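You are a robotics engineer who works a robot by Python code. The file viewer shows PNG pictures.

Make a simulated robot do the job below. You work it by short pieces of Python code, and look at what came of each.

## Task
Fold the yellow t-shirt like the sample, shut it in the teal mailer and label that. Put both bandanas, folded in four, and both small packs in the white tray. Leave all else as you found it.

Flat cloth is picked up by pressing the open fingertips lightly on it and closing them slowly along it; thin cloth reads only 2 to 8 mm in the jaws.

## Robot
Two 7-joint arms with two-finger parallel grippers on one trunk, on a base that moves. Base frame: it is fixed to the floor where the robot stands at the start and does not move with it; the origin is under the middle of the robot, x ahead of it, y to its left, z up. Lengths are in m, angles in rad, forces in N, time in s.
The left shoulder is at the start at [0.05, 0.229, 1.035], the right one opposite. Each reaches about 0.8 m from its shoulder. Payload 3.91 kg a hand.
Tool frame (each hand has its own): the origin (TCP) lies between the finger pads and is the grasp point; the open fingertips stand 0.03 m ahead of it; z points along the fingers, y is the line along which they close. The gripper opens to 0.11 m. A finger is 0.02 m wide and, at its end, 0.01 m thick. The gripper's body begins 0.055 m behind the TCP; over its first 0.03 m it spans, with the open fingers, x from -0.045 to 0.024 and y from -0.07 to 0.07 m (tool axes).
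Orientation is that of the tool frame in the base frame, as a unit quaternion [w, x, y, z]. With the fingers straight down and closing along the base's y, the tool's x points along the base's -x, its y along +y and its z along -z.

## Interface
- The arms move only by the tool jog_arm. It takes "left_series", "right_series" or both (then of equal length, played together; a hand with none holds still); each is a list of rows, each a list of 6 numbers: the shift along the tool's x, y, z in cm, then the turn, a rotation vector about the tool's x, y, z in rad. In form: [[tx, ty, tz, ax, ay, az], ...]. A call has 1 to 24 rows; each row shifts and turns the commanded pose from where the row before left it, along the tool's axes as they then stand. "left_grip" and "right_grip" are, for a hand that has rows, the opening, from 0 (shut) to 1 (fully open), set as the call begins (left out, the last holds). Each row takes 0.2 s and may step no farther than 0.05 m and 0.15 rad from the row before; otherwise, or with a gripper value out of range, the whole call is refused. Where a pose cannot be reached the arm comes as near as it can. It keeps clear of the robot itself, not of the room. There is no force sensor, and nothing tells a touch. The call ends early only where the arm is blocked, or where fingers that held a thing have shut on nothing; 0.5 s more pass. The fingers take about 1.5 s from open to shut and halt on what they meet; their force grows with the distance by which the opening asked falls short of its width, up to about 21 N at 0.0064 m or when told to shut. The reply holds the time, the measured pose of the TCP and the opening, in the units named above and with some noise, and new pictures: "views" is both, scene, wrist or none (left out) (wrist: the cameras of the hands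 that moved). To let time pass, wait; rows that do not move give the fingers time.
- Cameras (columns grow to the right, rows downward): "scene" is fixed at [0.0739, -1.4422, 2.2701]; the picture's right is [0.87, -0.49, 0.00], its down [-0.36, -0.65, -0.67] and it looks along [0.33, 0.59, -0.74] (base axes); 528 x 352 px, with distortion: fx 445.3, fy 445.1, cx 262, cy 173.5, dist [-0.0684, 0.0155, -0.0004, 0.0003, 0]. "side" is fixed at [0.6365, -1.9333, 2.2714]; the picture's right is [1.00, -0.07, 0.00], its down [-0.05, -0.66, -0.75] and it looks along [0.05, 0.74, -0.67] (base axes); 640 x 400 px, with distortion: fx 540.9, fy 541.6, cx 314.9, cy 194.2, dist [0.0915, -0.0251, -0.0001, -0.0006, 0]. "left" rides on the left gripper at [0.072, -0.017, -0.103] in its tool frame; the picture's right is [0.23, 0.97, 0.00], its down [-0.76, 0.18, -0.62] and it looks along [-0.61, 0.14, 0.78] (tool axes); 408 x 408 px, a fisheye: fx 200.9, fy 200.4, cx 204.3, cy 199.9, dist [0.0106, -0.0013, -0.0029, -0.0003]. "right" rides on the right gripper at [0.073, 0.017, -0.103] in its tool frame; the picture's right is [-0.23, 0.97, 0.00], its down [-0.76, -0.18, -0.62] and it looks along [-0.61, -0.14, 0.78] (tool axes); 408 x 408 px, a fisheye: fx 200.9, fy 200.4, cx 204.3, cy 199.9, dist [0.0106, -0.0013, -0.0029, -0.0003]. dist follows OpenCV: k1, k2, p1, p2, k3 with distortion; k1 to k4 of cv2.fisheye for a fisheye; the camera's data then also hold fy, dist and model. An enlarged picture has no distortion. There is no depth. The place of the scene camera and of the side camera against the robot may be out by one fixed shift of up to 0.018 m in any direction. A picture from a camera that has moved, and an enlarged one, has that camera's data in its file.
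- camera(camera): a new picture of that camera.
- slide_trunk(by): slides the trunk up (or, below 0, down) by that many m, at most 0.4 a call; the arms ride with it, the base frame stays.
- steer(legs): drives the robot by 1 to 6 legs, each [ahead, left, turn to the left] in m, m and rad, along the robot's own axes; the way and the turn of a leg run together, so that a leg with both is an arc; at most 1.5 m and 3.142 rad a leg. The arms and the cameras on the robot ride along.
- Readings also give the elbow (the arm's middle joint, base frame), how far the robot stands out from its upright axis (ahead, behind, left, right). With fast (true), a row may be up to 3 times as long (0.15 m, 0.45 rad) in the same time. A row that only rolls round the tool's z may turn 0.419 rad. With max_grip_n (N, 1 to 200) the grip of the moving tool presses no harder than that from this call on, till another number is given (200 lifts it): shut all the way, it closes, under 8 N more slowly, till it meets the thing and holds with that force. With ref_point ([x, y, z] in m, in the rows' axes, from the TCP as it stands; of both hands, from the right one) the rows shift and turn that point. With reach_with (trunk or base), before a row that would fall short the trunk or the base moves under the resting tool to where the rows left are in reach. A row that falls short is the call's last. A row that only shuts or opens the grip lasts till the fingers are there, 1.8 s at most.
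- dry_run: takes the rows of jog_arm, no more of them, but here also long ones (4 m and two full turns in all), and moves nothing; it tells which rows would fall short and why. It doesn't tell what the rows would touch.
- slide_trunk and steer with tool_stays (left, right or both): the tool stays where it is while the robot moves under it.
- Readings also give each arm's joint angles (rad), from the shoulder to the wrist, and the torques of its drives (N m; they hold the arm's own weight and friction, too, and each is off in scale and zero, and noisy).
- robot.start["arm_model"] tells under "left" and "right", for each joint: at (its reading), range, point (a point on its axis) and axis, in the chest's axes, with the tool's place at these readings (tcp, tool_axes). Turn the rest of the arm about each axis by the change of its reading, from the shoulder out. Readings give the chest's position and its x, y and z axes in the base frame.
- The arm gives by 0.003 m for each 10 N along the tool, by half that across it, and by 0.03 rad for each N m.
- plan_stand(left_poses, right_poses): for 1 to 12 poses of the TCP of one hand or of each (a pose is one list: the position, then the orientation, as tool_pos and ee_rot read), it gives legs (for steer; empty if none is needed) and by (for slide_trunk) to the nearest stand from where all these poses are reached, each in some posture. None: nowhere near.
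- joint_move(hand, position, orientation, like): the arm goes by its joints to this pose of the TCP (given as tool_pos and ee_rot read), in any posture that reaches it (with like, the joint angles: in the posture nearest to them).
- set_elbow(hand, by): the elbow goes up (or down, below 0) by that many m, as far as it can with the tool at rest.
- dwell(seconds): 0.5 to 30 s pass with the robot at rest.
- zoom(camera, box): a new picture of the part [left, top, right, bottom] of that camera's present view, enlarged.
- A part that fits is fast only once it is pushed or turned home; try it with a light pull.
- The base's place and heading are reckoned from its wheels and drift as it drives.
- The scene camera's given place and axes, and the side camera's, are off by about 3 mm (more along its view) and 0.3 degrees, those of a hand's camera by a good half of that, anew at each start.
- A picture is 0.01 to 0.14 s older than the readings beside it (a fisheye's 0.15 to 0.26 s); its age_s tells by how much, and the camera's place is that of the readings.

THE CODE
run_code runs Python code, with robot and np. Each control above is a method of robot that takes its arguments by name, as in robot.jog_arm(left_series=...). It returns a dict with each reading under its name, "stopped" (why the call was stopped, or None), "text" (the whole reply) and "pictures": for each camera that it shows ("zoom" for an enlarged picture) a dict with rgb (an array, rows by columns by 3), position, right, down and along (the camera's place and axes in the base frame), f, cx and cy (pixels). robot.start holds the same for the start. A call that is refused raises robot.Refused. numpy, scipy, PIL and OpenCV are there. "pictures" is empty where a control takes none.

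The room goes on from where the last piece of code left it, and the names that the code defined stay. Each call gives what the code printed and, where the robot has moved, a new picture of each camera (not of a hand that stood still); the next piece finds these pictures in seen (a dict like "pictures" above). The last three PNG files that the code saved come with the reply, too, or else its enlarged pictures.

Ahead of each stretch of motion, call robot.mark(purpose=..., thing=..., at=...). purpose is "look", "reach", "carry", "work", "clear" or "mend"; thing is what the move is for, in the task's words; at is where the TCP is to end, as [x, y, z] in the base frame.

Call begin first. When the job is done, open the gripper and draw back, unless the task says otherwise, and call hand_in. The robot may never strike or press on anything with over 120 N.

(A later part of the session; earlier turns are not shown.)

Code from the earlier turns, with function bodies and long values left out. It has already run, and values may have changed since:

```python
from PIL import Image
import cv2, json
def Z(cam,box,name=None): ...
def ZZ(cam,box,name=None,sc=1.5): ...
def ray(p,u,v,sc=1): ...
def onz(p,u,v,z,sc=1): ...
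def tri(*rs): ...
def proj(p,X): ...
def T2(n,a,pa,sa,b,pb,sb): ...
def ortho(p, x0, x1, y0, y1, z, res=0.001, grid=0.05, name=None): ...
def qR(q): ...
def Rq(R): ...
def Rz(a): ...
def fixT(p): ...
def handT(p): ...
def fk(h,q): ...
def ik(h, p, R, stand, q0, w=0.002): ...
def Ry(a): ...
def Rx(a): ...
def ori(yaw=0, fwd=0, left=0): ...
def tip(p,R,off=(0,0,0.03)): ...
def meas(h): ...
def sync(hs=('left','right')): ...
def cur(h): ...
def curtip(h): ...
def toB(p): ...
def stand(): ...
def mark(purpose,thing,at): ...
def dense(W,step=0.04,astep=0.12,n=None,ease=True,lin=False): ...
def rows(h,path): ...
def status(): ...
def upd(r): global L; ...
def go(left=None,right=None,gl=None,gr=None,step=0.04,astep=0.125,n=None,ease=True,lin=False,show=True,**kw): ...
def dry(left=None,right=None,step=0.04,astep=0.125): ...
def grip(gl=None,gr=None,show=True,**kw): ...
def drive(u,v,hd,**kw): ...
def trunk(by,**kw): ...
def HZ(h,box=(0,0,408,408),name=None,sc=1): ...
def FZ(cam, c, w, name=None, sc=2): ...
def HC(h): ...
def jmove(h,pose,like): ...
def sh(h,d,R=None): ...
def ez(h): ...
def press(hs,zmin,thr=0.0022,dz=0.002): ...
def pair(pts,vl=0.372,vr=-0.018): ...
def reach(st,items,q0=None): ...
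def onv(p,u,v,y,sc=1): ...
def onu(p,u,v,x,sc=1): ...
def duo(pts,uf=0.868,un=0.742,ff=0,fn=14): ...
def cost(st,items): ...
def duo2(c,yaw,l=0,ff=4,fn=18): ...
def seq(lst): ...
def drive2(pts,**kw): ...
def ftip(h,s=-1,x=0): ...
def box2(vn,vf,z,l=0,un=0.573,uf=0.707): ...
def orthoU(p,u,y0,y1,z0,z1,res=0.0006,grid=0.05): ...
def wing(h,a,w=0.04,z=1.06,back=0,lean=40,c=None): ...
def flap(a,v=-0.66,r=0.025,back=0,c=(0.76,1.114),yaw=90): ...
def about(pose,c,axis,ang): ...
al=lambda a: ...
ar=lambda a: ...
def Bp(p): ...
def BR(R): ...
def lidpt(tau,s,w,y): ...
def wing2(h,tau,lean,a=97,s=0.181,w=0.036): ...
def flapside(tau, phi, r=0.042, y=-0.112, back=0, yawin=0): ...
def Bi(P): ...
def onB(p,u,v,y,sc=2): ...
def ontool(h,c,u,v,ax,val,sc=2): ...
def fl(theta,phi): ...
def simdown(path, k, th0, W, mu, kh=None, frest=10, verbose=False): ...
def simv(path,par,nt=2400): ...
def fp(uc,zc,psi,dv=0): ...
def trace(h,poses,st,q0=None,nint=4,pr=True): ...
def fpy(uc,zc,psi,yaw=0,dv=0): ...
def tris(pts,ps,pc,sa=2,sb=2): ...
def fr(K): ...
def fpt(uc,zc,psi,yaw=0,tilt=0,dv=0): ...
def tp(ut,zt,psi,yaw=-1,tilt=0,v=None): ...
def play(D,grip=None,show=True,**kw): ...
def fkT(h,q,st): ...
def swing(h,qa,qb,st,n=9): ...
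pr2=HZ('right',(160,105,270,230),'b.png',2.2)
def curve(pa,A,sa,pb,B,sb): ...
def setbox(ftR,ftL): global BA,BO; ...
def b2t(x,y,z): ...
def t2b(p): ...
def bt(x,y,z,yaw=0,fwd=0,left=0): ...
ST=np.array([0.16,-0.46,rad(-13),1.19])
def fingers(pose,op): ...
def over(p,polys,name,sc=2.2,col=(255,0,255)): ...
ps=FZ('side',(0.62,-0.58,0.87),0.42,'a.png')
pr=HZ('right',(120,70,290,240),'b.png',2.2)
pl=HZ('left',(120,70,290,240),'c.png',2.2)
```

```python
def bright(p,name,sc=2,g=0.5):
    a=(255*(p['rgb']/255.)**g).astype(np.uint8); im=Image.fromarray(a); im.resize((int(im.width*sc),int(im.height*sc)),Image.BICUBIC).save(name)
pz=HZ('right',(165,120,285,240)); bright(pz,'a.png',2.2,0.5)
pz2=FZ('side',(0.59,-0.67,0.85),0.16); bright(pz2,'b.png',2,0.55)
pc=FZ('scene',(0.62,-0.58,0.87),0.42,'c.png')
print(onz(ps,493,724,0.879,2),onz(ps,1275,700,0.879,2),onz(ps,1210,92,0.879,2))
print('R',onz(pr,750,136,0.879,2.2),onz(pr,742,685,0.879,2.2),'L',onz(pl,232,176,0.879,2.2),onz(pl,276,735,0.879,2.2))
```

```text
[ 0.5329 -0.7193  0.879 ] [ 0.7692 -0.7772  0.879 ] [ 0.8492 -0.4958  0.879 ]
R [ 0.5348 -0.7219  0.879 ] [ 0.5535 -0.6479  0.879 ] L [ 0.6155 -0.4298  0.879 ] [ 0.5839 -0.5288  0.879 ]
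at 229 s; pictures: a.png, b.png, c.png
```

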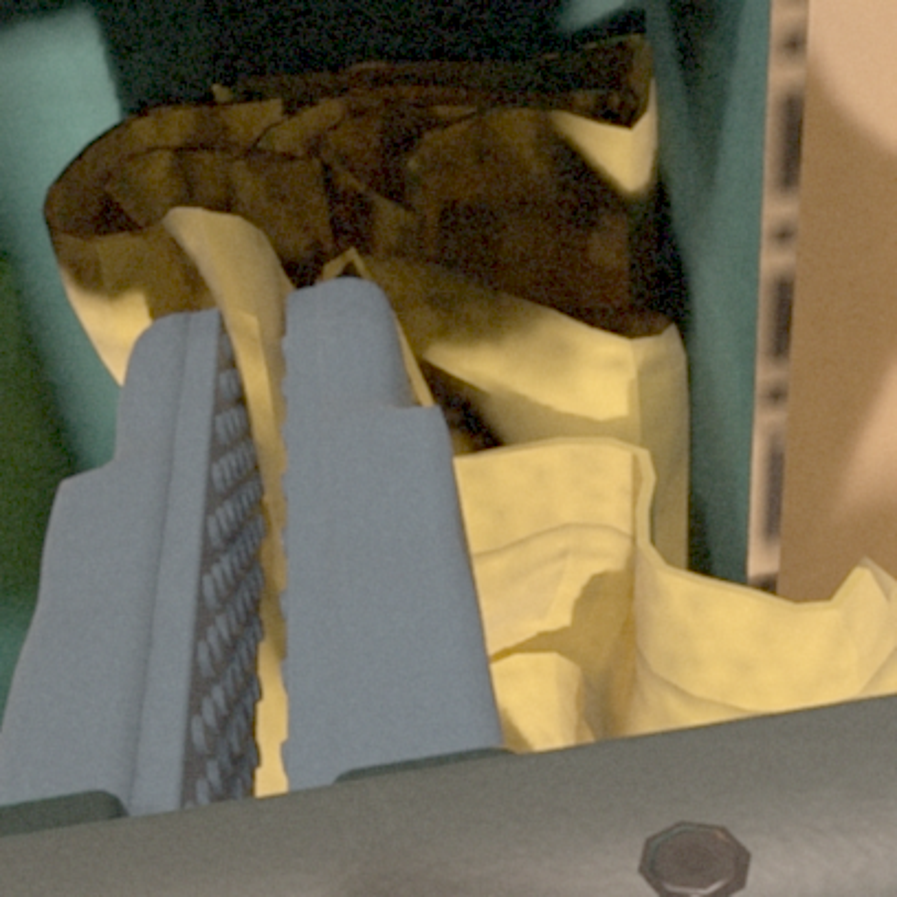

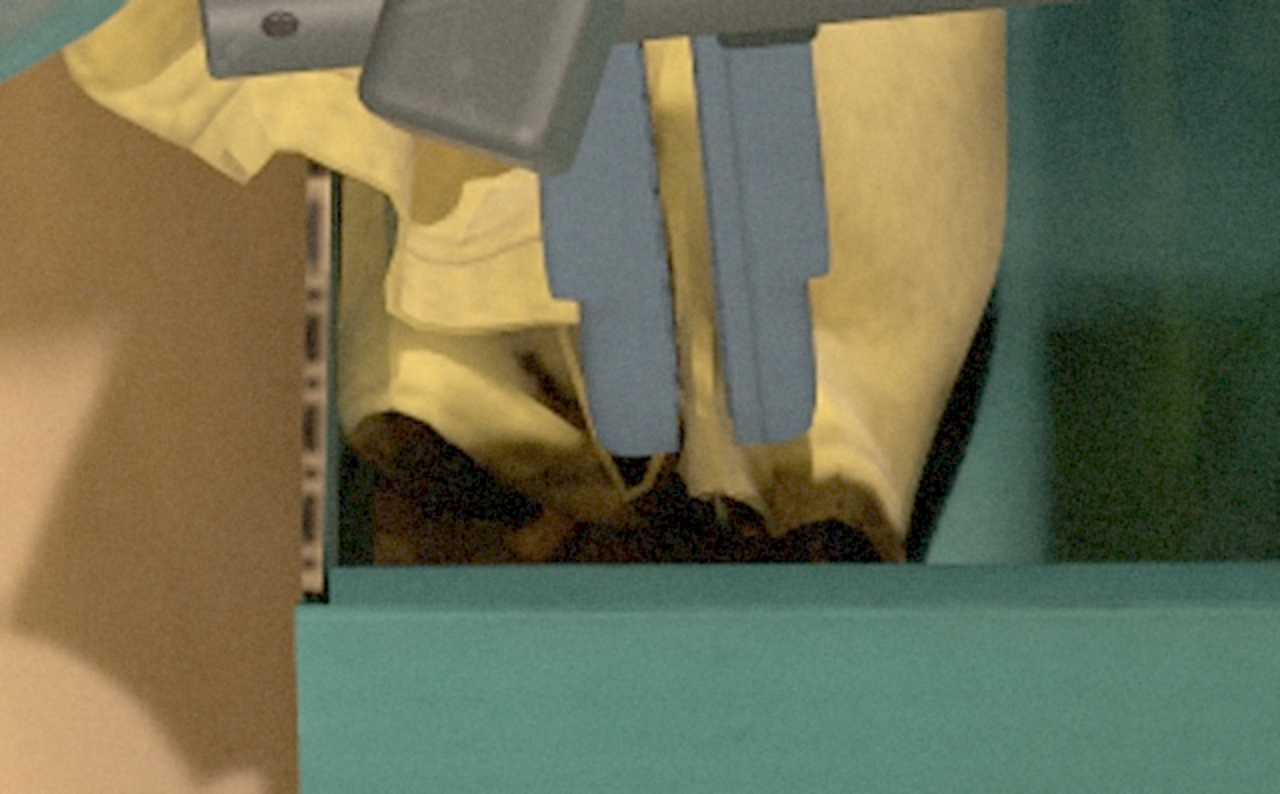

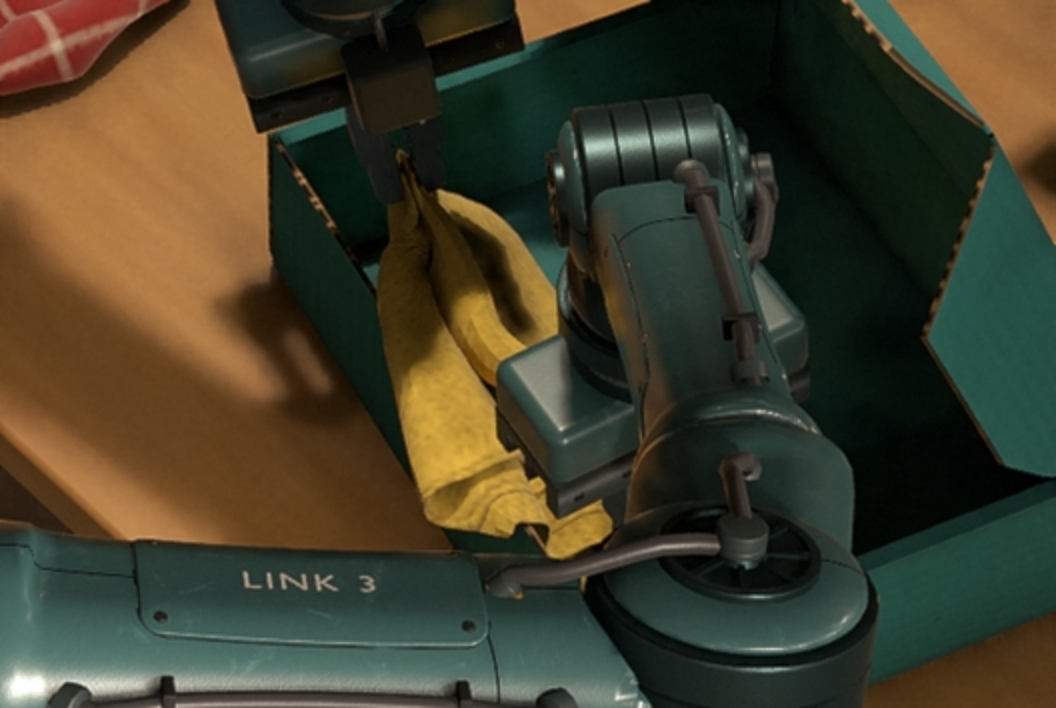

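```python
setbox((0.5325,-0.720),(0.6135,-0.428))
print(t2b(curtip('left')),t2b(curtip('right')))
go(left=[bt(-0.165,0.088,0.895,-98,17),bt(-0.125,0.088,0.88,-93,22)],right=[bt(-0.155,-0.098,0.872,90,12),bt(-0.105,-0.098,0.84,90,20)],step=0.025,show=False)
go(right=[bt(-0.09,-0.098,0.836,90,22)],gr=0.04,n=4,show=False,max_grip_n=200)
go(right=[bt(-0.125,-0.098,0.90,90,20)],step=0.03)
ps=FZ('side',(0.66,-0.6,0.85),0.36,'a.png'); pr=HZ('right',(120,70,320,240)); bright(pr,'b.png',2.2,0.6); pl=HZ('left',(90,70,290,240)); bright(pl,'c.png',2.2,0.6)
```

```text
box [ 0.8052 -0.6384  0.    ] -15.50386871548621
[-0.2088  0.0936  0.892 ] [-0.1926 -0.0949  0.86  ]
L tip [ 0.7088 -0.5204  0.8791] err mm [ 0.6 -0.1 -0.8] ang 0.006 open 0.0062 q [ 1.64  0.31 -2.08  1.53  1.24 -0.96 -0.26] tq [16.69, 0.76, 8.84, -0.76, -0.27, -0.09, 0.05]
R tip [ 0.6583 -0.6997  0.8988] err mm [-0.3 -0.2 -1.2] ang 0.006 open 0.0397 q [ 1.52  0.54 -1.83  1.66  1.14 -1.17 -0.28] tq [14.1, -0.53, 5.06, 1.49, -0.19, -0.03, 0.0]
stand [ 0.1559 -0.4613 -0.2245  1.2109] clock 232.7
at 234 s; pictures: scene, right, left, side, a.png, b.png, c.png
```

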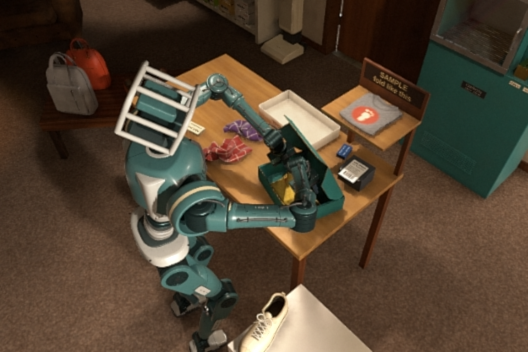

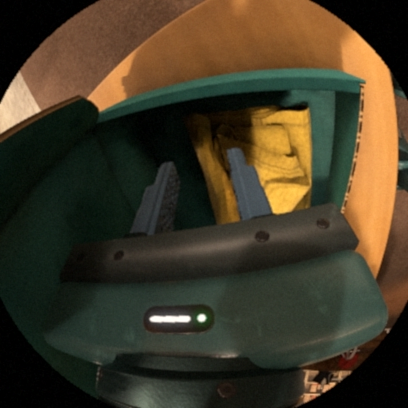

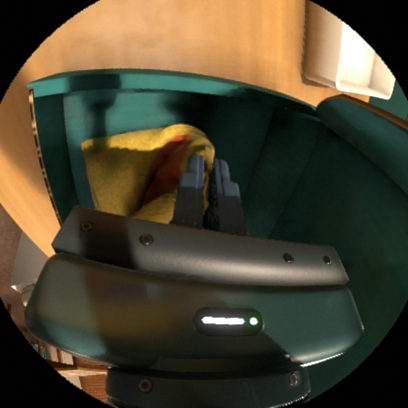

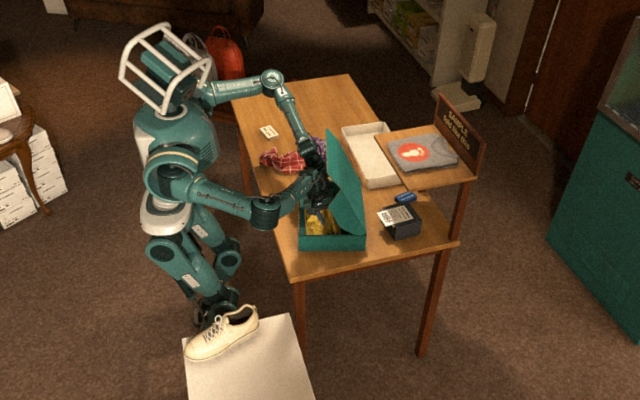

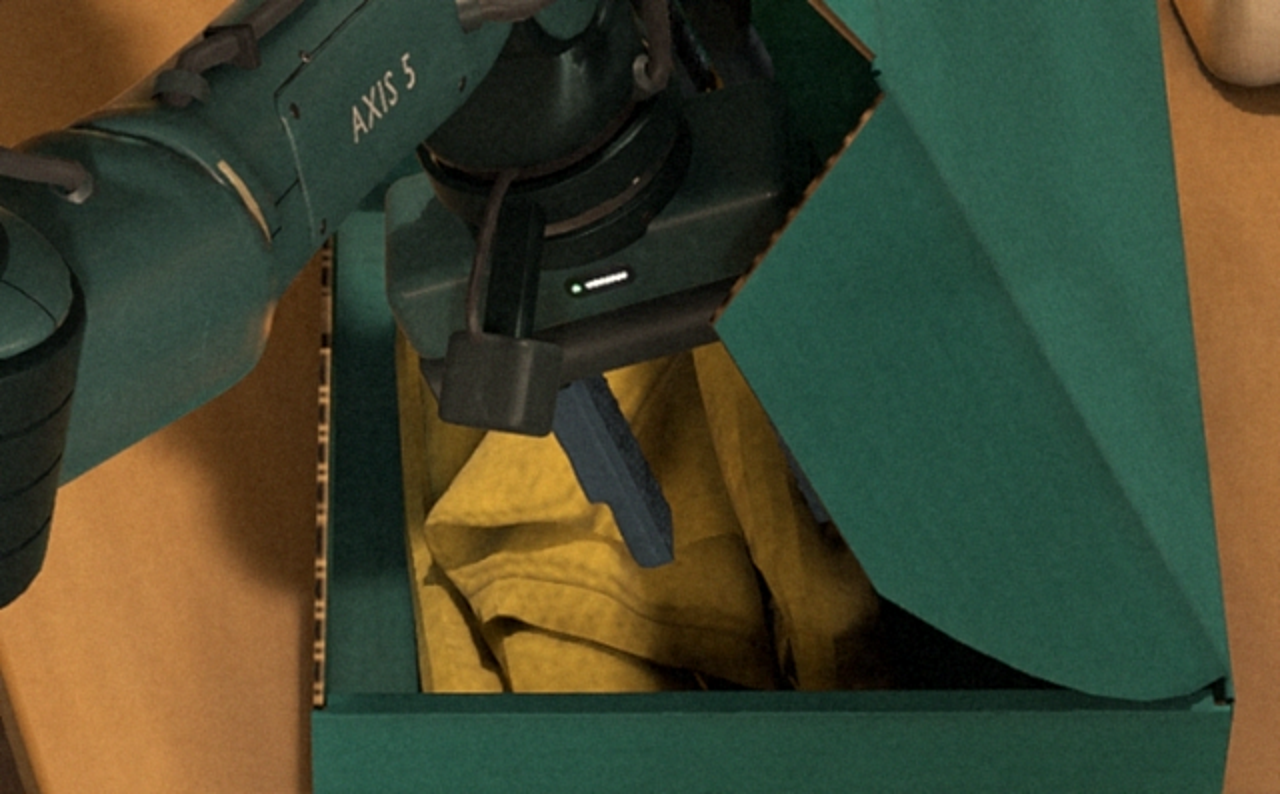

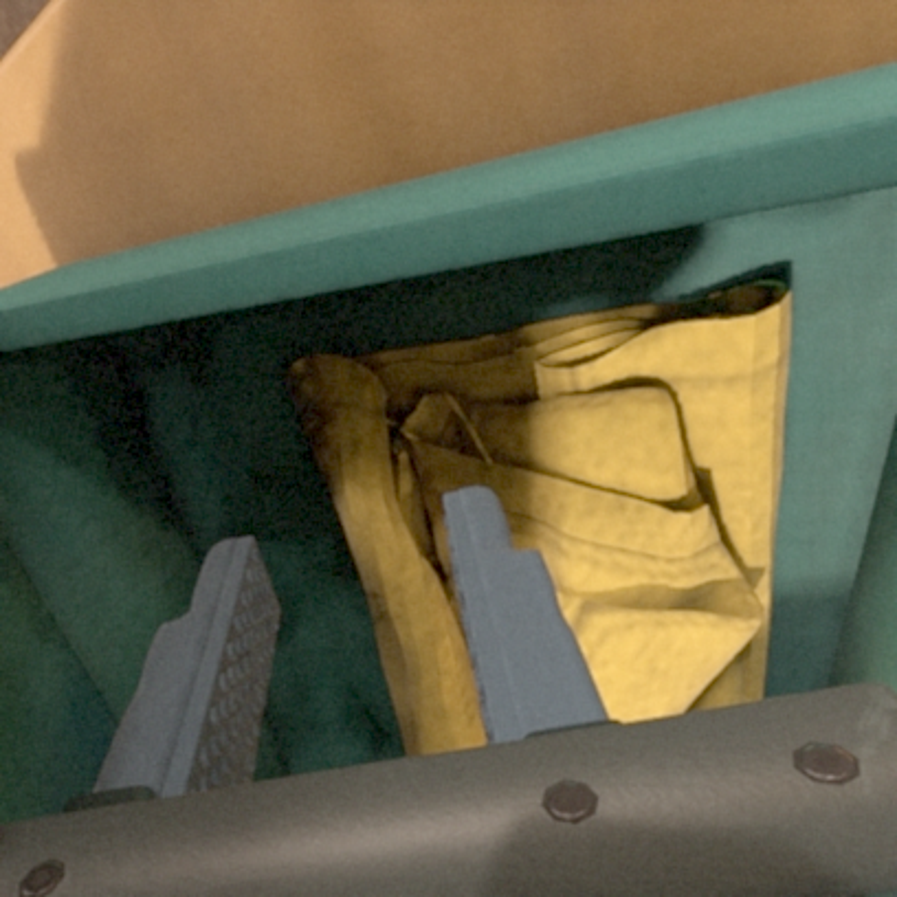

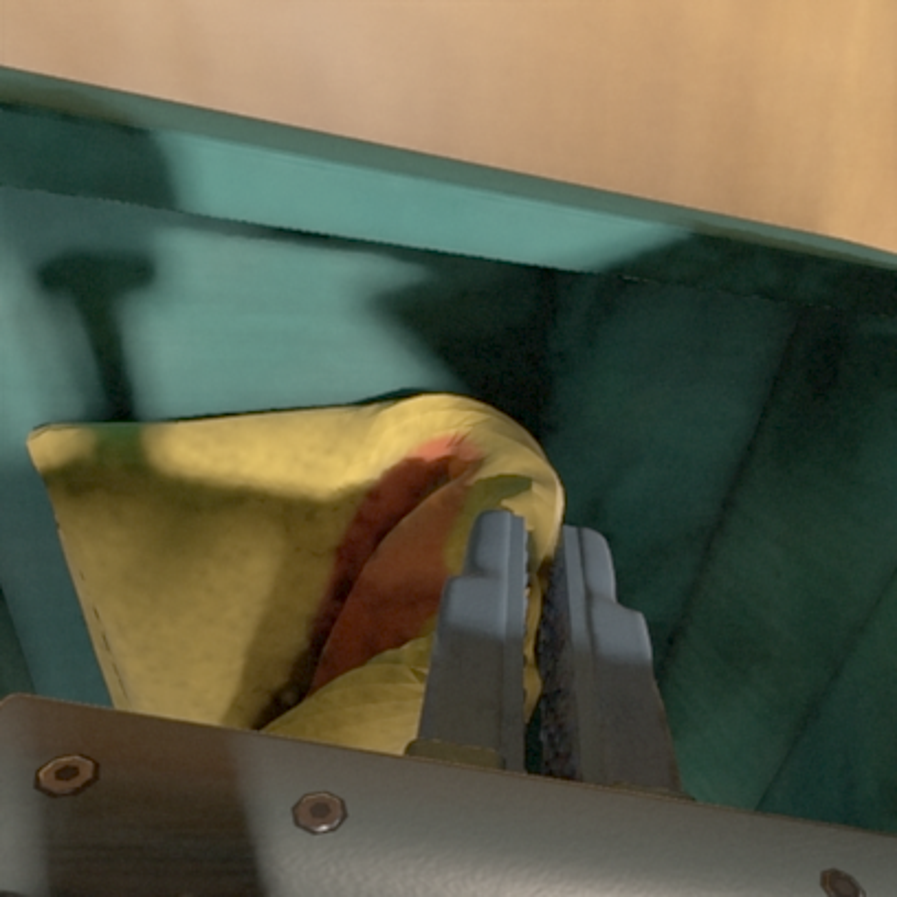

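```python
def curveb(pa,A,sa,pb,B,sb):
    B=np.array(B,float); t=np.linspace(0,len(B)-1,200); Bi=np.stack([np.interp(t,np.arange(len(B)),B[:,k]) for k in range(2)],1)
    for a in A:
        ra=ray(pa,*a,sa); res=[tri(ra,ray(pb,*b,sb)) for b in Bi]; i=int(np.argmin([r[1] for r in res])); print(' ',a,Bi[i].round(),t2b(res[i][0]).round(4),res[i][1])
print('shoulder',t2b(tri(ray(pr,760,618,2.2),ray(ps,425,525,2))[0]),tri(ray(pr,760,618,2.2),ray(ps,425,525,2))[1])
print('neck corner',t2b(tri(ray(pr,705,508,2.2),ray(ps,480,622,2))[0]),tri(ray(pr,705,508,2.2),ray(ps,480,622,2))[1])
curveb(pr,[(385,390),(392,470),(420,550),(465,640)],2.2,ps,[(700,350),(745,520),(775,590),(790,685),(795,780)],2)
for n,px,z in (('near hem corner',(790,290),0.812),('roll outer',(290,370),0.82),('roll outer2',(405,745),0.83),('neck tip',(445,395),0.825),('neck',(400,432),0.82),('near shoulder',(672,383),0.82),('hem floor',(450,345),0.808),('wall foot',(897,185),0.804)):
    print(n,t2b(onz(pr,*px,z,2.2)).round(4))
print('near fold corner',t2b(onz(pl,30,432,0.812,2.2)).round(4),'fold',t2b(onz(pl,420,392,0.812,2.2)).round(4))
print('wall',t2b(onz(ps,313,710,0.879,2)),t2b(onz(ps,1232,703,0.879,2)))
pz=HZ('right',(170,95,260,185)); bright(pz,'a.png',2.2,0.5)
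pc=FZ('scene',(0.66,-0.6,0.85),0.36); bright(pc,'b.png',2,0.6)
```

```text
shoulder [-0.2111 -0.0362  0.8339] 0.0002
neck corner [-0.1953 -0.0687  0.8279] 0.0008
  (385, 390) [792. 719.] [-0.1113 -0.1119  0.8333] 0.0001
  (392, 470) [783. 641.] [-0.1133 -0.0935  0.8449] 0.0001
  (420, 550) [769. 577.] [-0.1159 -0.066   0.8422] 0.0
  (465, 640) [738. 494.] [-0.1231 -0.0261  0.8355] 0.0001
near hem corner [-0.2095 -0.117   0.812 ]
roll outer [-0.0765 -0.1172  0.82  ]
roll outer2 [-0.0869  0.0363  0.83  ]
neck tip [-0.1256 -0.106   0.825 ]
neck [-0.108  -0.0947  0.82  ]
near shoulder [-0.1846 -0.1008  0.82  ]
hem floor [-0.124  -0.1146  0.808 ]
wall foot [-0.2283 -0.1334  0.804 ]
near fold corner [-0.2227  0.0854  0.812 ] fold [-0.1316  0.099   0.812 ]
wall [-0.2404 -0.1509  0.879 ] [ 0.0027 -0.1513  0.879 ]
at 236 s; pictures: a.png, b.png
```

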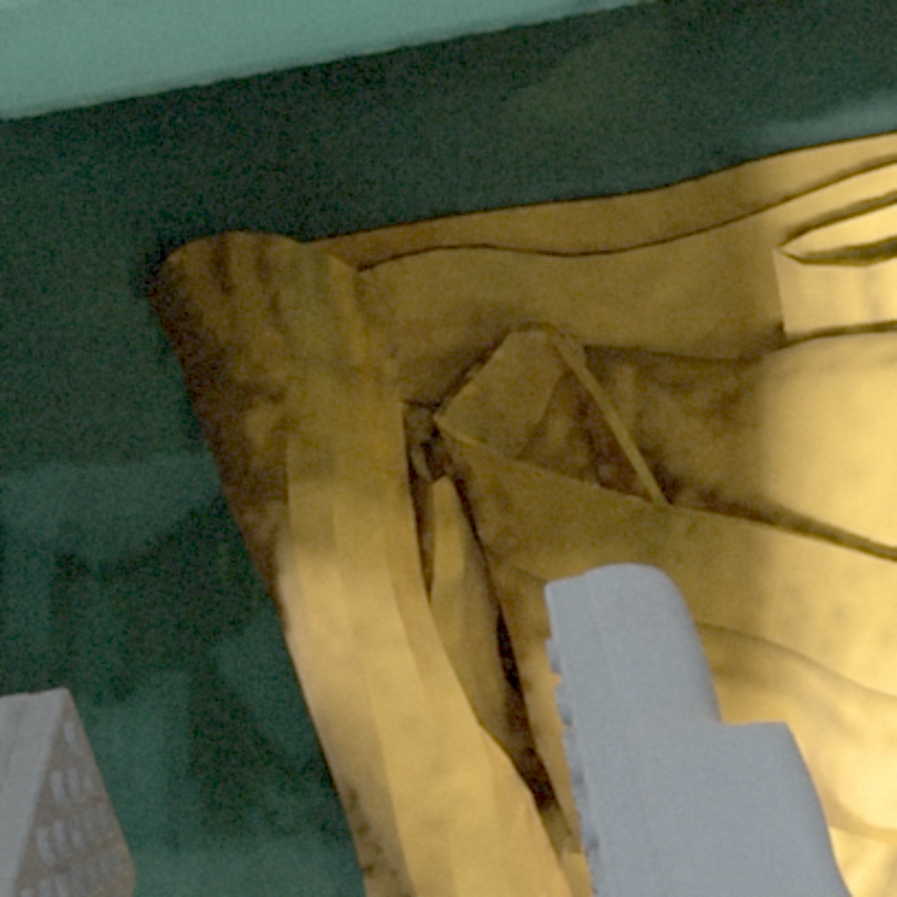

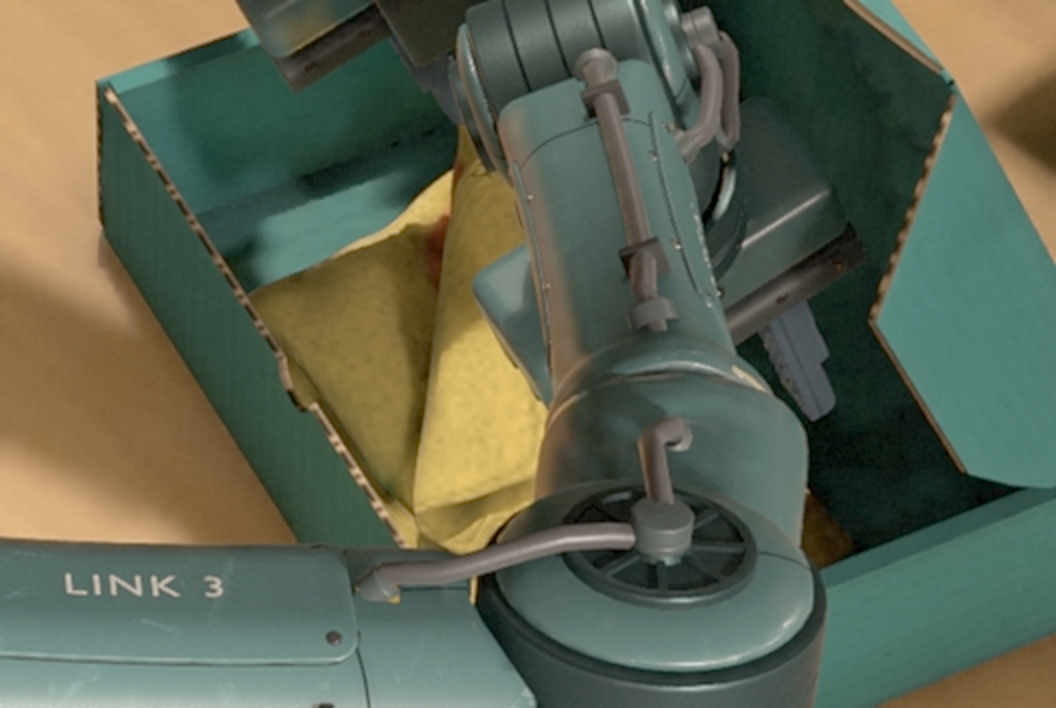

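```python
mark('mend','yellow t-shirt',b2t(-0.045,-0.11,0.84))
go(right=[bt(-0.131,-0.113,0.85,90,20,-7),bt(-0.13,-0.114,0.824,90,22,-8)],gr=0.002,step=0.02,show=False)
go(right=[bt(-0.10,-0.113,0.819,90,26,-8),bt(-0.045,-0.108,0.8135,90,33,-8)],step=0.018,show=False)
go(right=[bt(-0.065,-0.104,0.85,90,31,-6),bt(-0.17,-0.07,0.89,85,14,0)],gr=0.035,step=0.035)
ps=FZ('side',(0.66,-0.6,0.85),0.36,'a.png'); pr=HZ('right',(90,60,320,240)); bright(pr,'b.png',2.2,0.6); pl=HZ('left',(90,70,290,240)); bright(pl,'c.png',2.2,0.6)
```

```text
L tip [ 0.7088 -0.5204  0.8789] err mm [ 0.6 -0.1 -1. ] ang 0.006 open 0.0062 q [ 1.65  0.31 -2.07  1.54  1.25 -0.97 -0.26] tq [17.26, 1.23, 8.72, -0.57, -0.14, -0.14, 0.02]
R tip [ 0.6225 -0.6601  0.8891] err mm [-0.2  0.3 -0.9] ang 0.003 open 0.035 q [ 1.49  0.5  -1.79  1.71  1.21 -1.26 -0.14] tq [13.47, -1.02, 5.08, 1.37, -0.09, -0.07, -0.02]
stand [ 0.1559 -0.4613 -0.2245  1.2049] clock 240.8
at 241 s; pictures: scene, right, side, a.png, b.png, c.png
```

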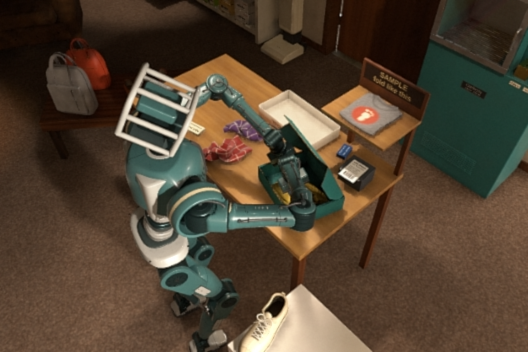

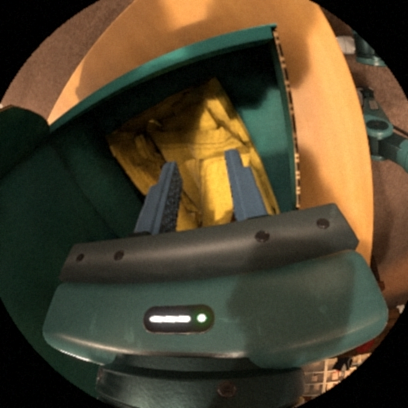

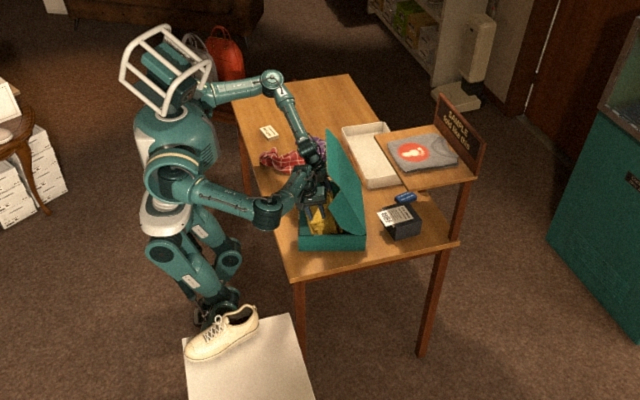

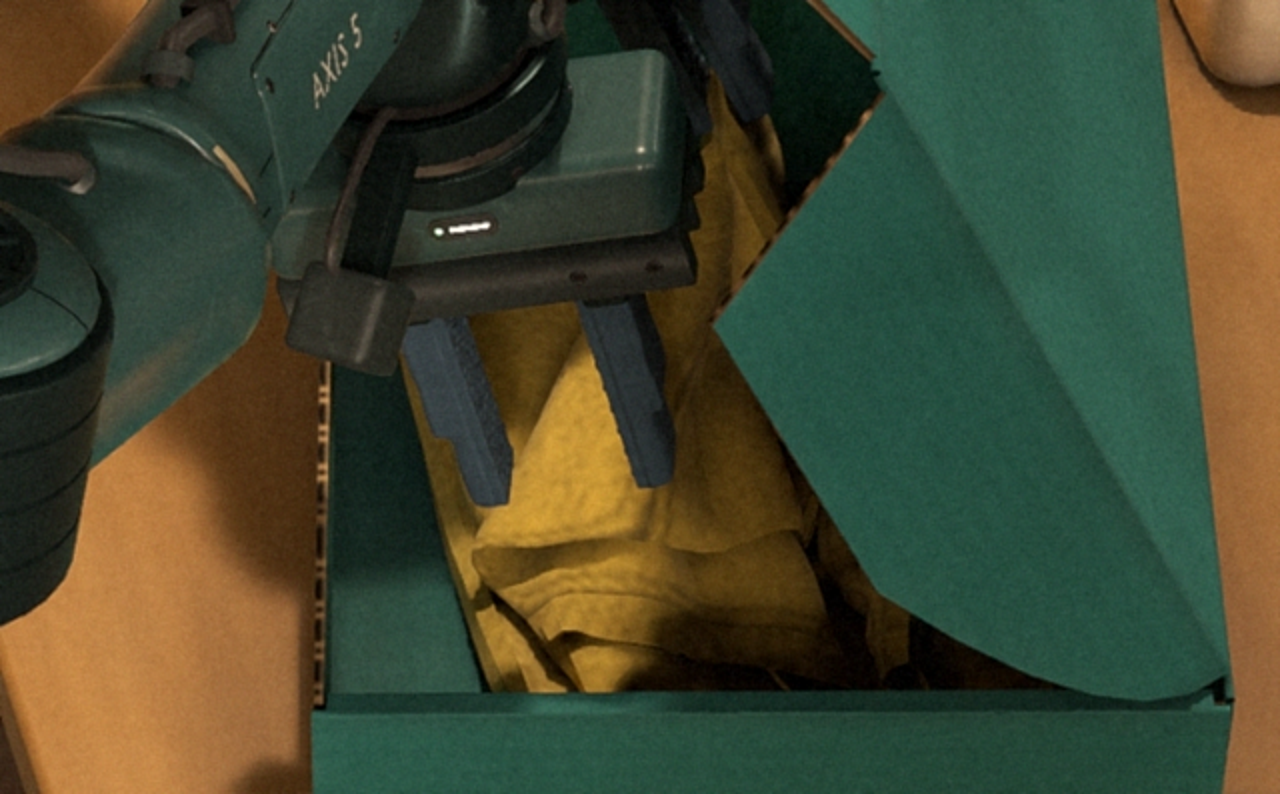

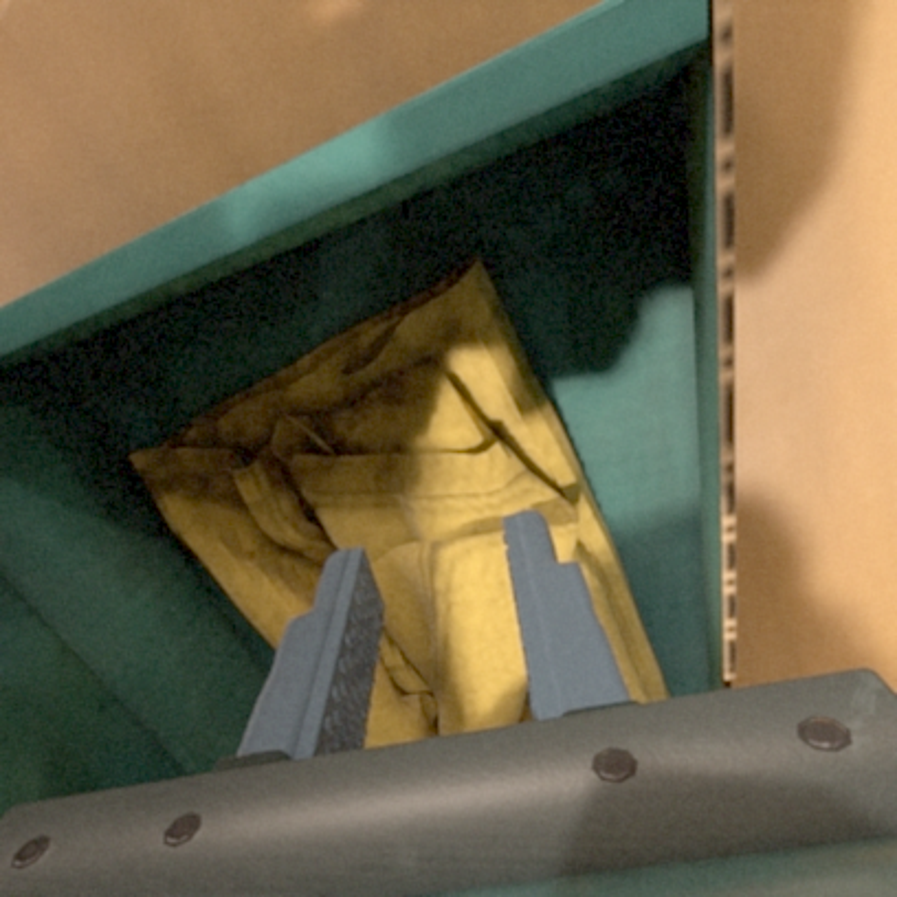

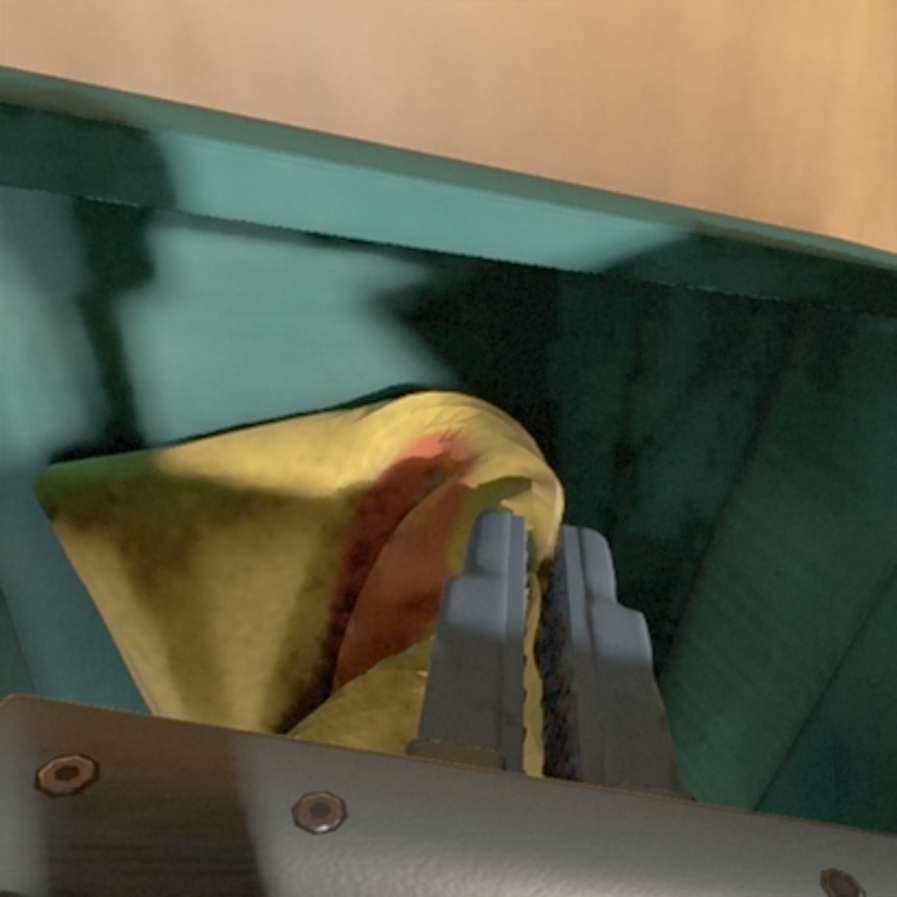

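```python
for n,a,b in (('shoulder top',(577,516),(473,552)),('neck corner',(503,440),(548,640)),('tube low',(560,500),(500,590))):
    x,e=tri(ray(pr,*a,2.2),ray(ps,*b,2)); print(n,t2b(x).round(4),e)
for n,px,z in (('near hem corner',(480,260),0.812),('far hem corner',(132,455),0.815),('far edge',(272,648),0.83),('near shoulder',(440,357),0.82),('near edge',(665,695),0.812),('neck fold',(280,420),0.822),('wall',(728,680),0.879),('wall2',(722,5),0.879)):
    print(n,t2b(onz(pr,*px,z,2.2)).round(4))
print('near fold corner',t2b(onz(pl,35,478,0.812,2.2)).round(4),'fold',t2b(onz(pl,410,392,0.812,2.2)).round(4))
pz=FZ('side',(0.63,-0.66,0.83),0.14); bright(pz,'a.png',2,0.6)
pz=HZ('right',(150,100,270,220)); bright(pz,'b.png',2.2,0.6)
```

```text
shoulder top [-0.1981 -0.0497  0.8363] 0.0003
neck corner [-0.1779 -0.0774  0.8292] 0.0007
tube low [-0.1907 -0.0488  0.8203] 0.0004
near hem corner [-0.181  -0.1255  0.812 ]
far hem corner [-0.0185 -0.1033  0.815 ]
far edge [-0.0407 -0.0047  0.83  ]
near shoulder [-0.1631 -0.1052  0.82  ]
near edge [-0.2189  0.0614  0.812 ]
neck fold [-0.0987 -0.1013  0.822 ]
wall [-0.2387 -0.0105  0.879 ]
wall2 [-0.2394 -0.1499  0.879 ]
near fold corner [-0.2242  0.074   0.812 ] fold [-0.1342  0.0988  0.812 ]
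at 241 s; pictures: a.png, b.png
```

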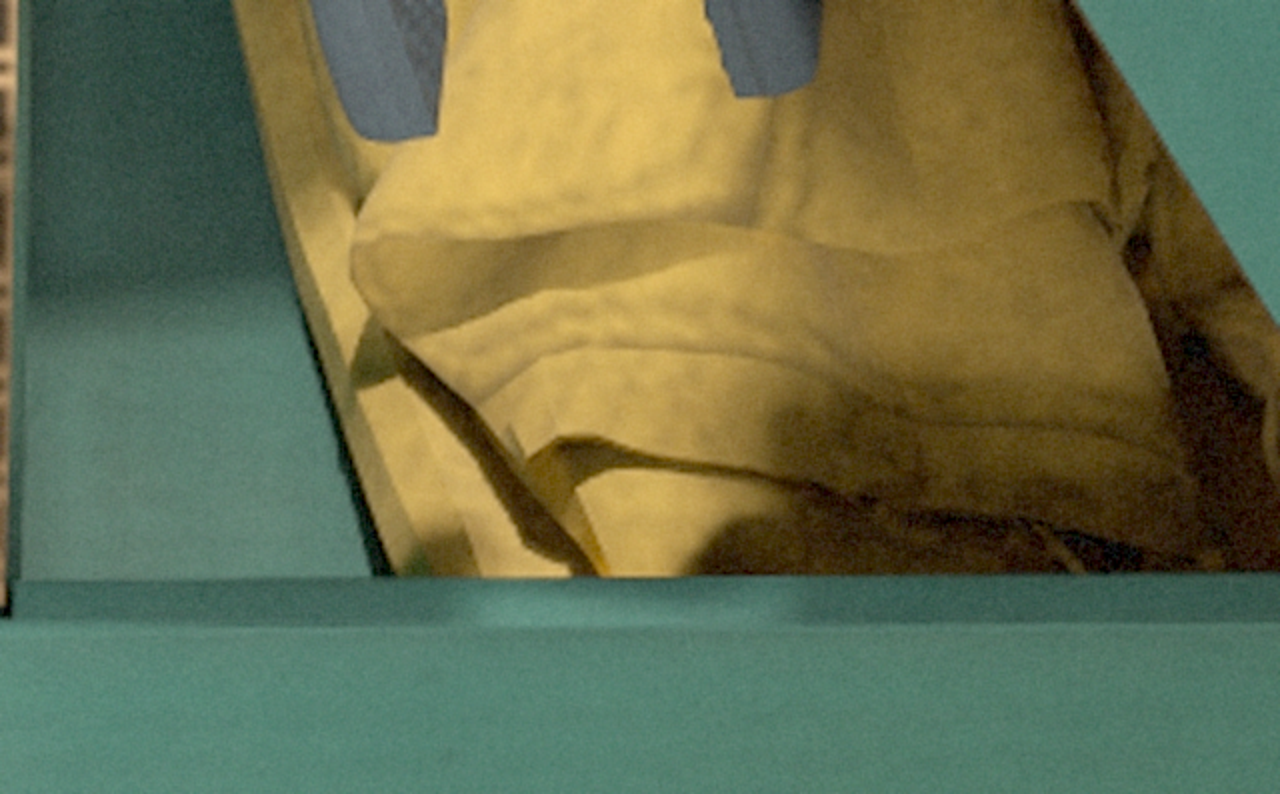

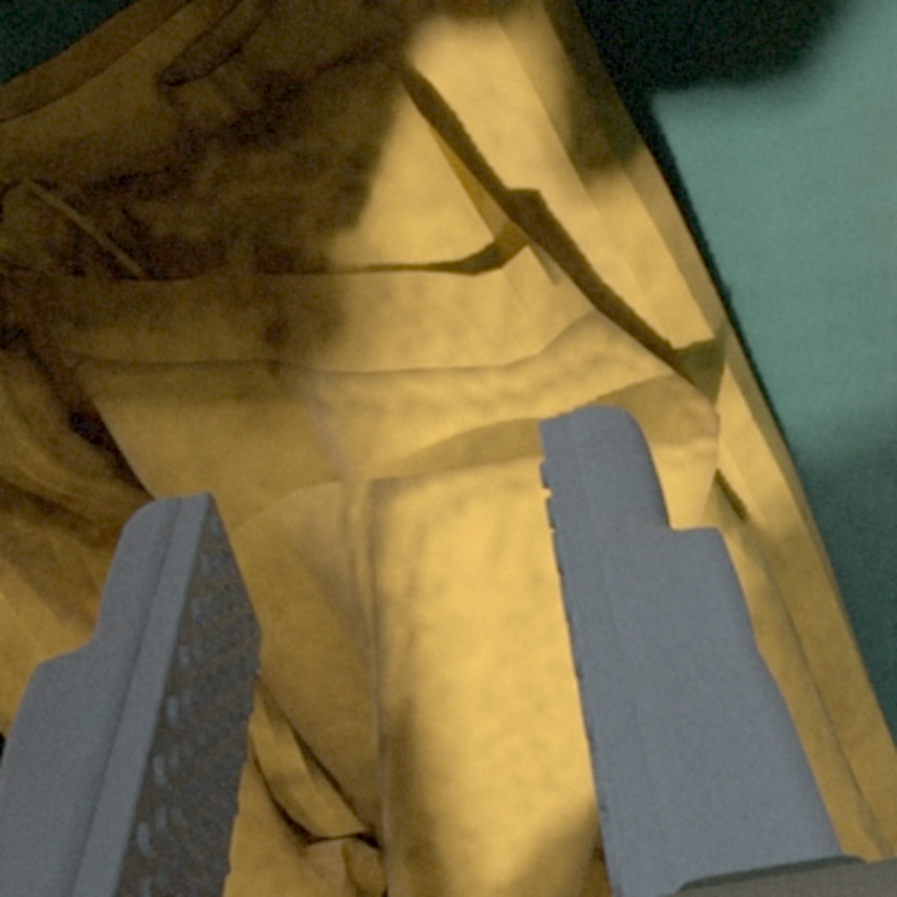

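```python
mark('reach','yellow t-shirt',b2t(-0.185,-0.042,0.85))
w=[bt(-0.185,-0.047,0.85,80,6,9),bt(-0.184,-0.043,0.8215,76,4,9)]
r=dry(right=w)
go(right=w,step=0.022,show=False)
grip(gr=0,max_grip_n=7.5)
mark('mend','yellow t-shirt',b2t(-0.05,-0.064,0.845))
go(right=[bt(-0.172,-0.052,0.862,82,10,9)],step=0.025)
ps=FZ('side',(0.66,-0.6,0.85),0.36,'a.png'); pr=HZ('right',(90,60,320,240)); bright(pr,'b.png',2.2,0.6)
```

```text
rows 4 every row is in reach
L tip [ 0.7088 -0.5204  0.879 ] err mm [ 0.6 -0.1 -0.9] ang 0.006 open 0.0062 q [ 1.65  0.31 -2.07  1.54  1.25 -0.97 -0.26] tq [16.5, 0.62, 8.63, -0.7, -0.31, -0.09, 0.08]
R tip [ 0.6168 -0.6301  0.8214] err mm [ 0.3  0.4 -0.2] ang 0.007 open 0.0056 q [ 1.3   0.46 -1.73  1.52  1.33 -1.12 -0.17] tq [12.97, -0.48, 4.39, 2.27, 0.12, 0.04, 0.03]
stand [ 0.1559 -0.4613 -0.2245  1.2053] clock 244.8
L tip [ 0.709  -0.5202  0.8789] err mm [ 0.8  0.1 -1. ] ang 0.005 open 0.0062 q [ 1.64  0.31 -2.07  1.54  1.24 -0.97 -0.26] tq [16.98, -0.05, 8.68, -0.54, -0.15, 0.01, 0.07]
R tip [ 0.6254 -0.6417  0.8619] err mm [-0.   0.9 -0.1] ang 0.004 open 0.0056 q [ 1.39  0.52 -1.74  1.65  1.27 -1.12 -0.17] tq [13.6, -0.33, 5.17, 2.0, -0.17, 0.09, 0.06]
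stand [ 0.1559 -0.4613 -0.2245  1.2065] clock 245.7
at 247 s; pictures: scene, right, side, a.png, b.png
```

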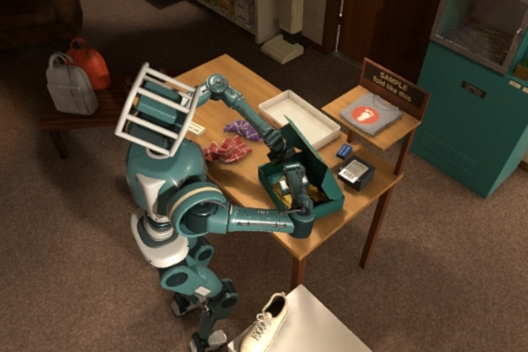

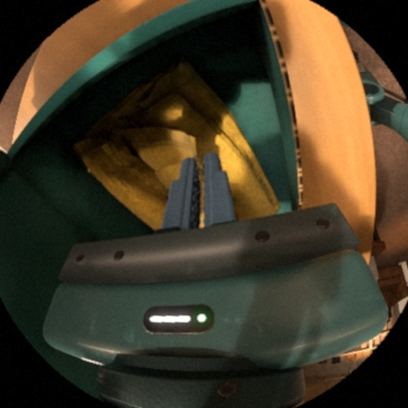

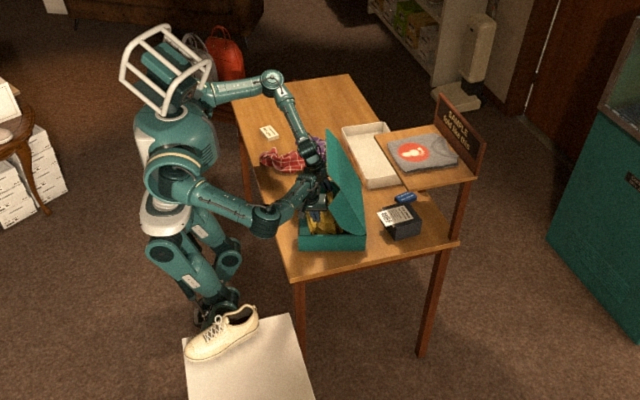

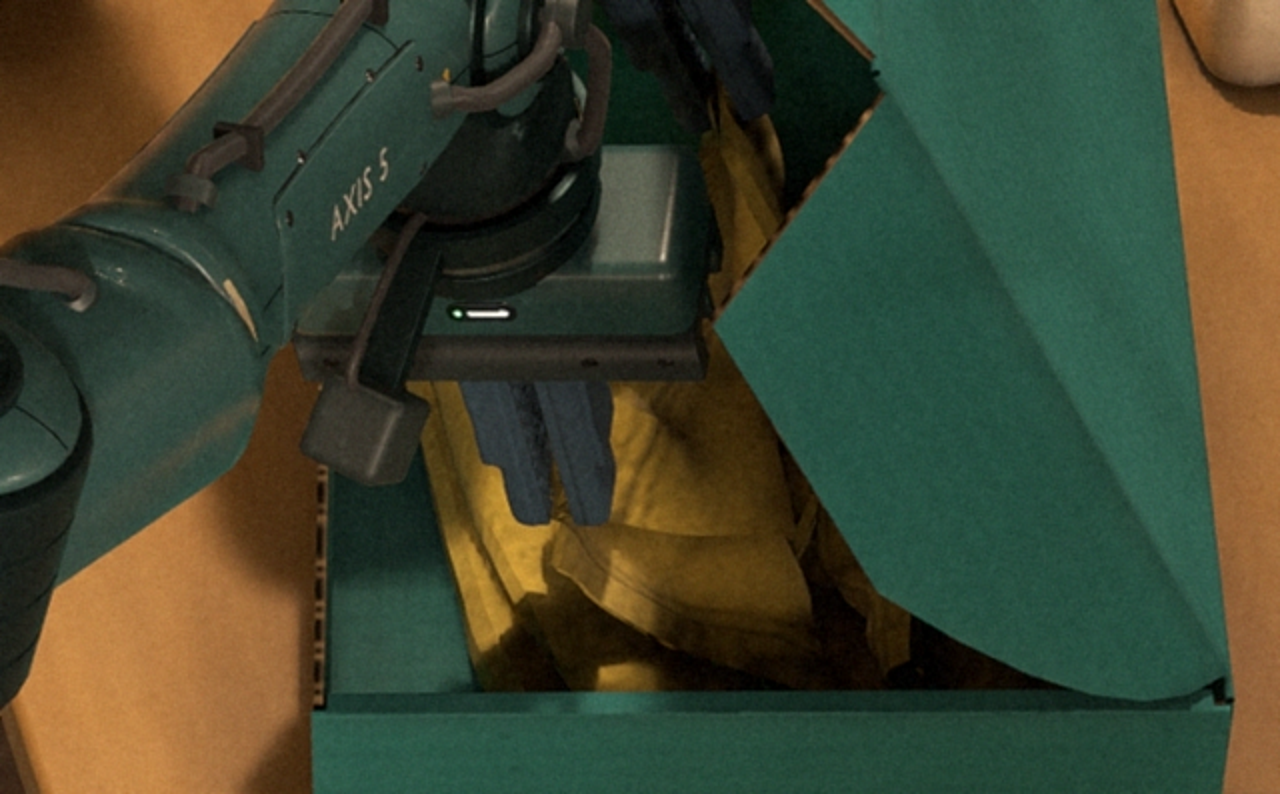

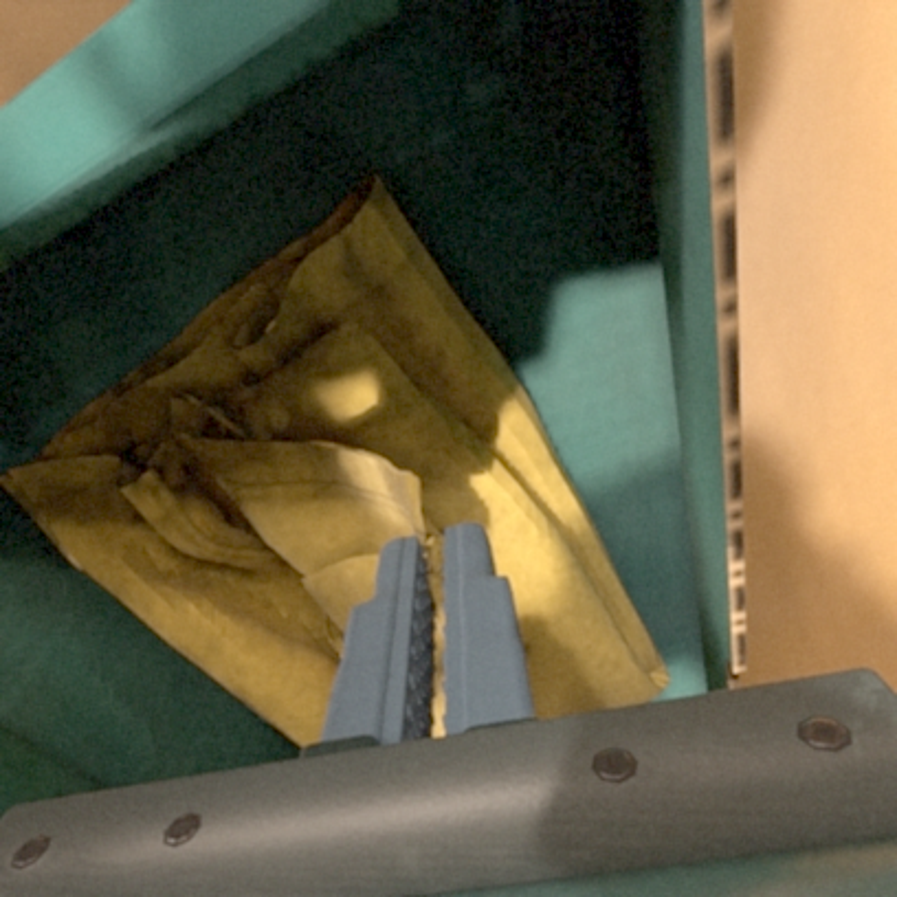

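```python
Rw=[bt(-0.14,-0.06,0.888,88,19,6),bt(-0.085,-0.064,0.872,92,31,3),bt(-0.03,-0.063,0.826,95,40,0)]
Lw=[bt(-0.112,0.089,0.878,-91,24),bt(-0.08,0.091,0.858,-88,30),bt(-0.044,0.093,0.822,-86,35)]
r=dry(left=Lw,right=Rw)
if 'short' not in r['text']:
    go(left=Lw,right=Rw,step=0.022)
    ps=FZ('side',(0.66,-0.6,0.85),0.36,'a.png'); pr=HZ('right',(130,40,380,260)); bright(pr,'b.png',2.2,0.6); pl=HZ('left',(30,40,280,260)); bright(pl,'c.png',2.2,0.6)
```

```text
rows 7 every row is in reach
L tip [ 0.7881 -0.5374  0.8216] err mm [ 0.5 -0.4 -0.4] ang 0.004 open 0.0062 q [ 1.45  0.21 -2.09  1.21  0.92 -0.78 -0.06] tq [17.11, 0.51, 7.51, -0.47, -0.2, -0.16, 0.03]
R tip [ 0.7594 -0.69    0.8252] err mm [-0.   1.  -0.8] ang 0.004 open 0.005 q [ 1.32  0.31 -1.89  1.27  0.66 -0.92 -0.16] tq [14.06, -1.31, 4.01, 0.81, -0.38, 0.02, -0.03]
stand [ 0.1559 -0.4613 -0.2245  1.2068] clock 249.2
at 251 s; pictures: scene, right, left, side, a.png, b.png, c.png
```

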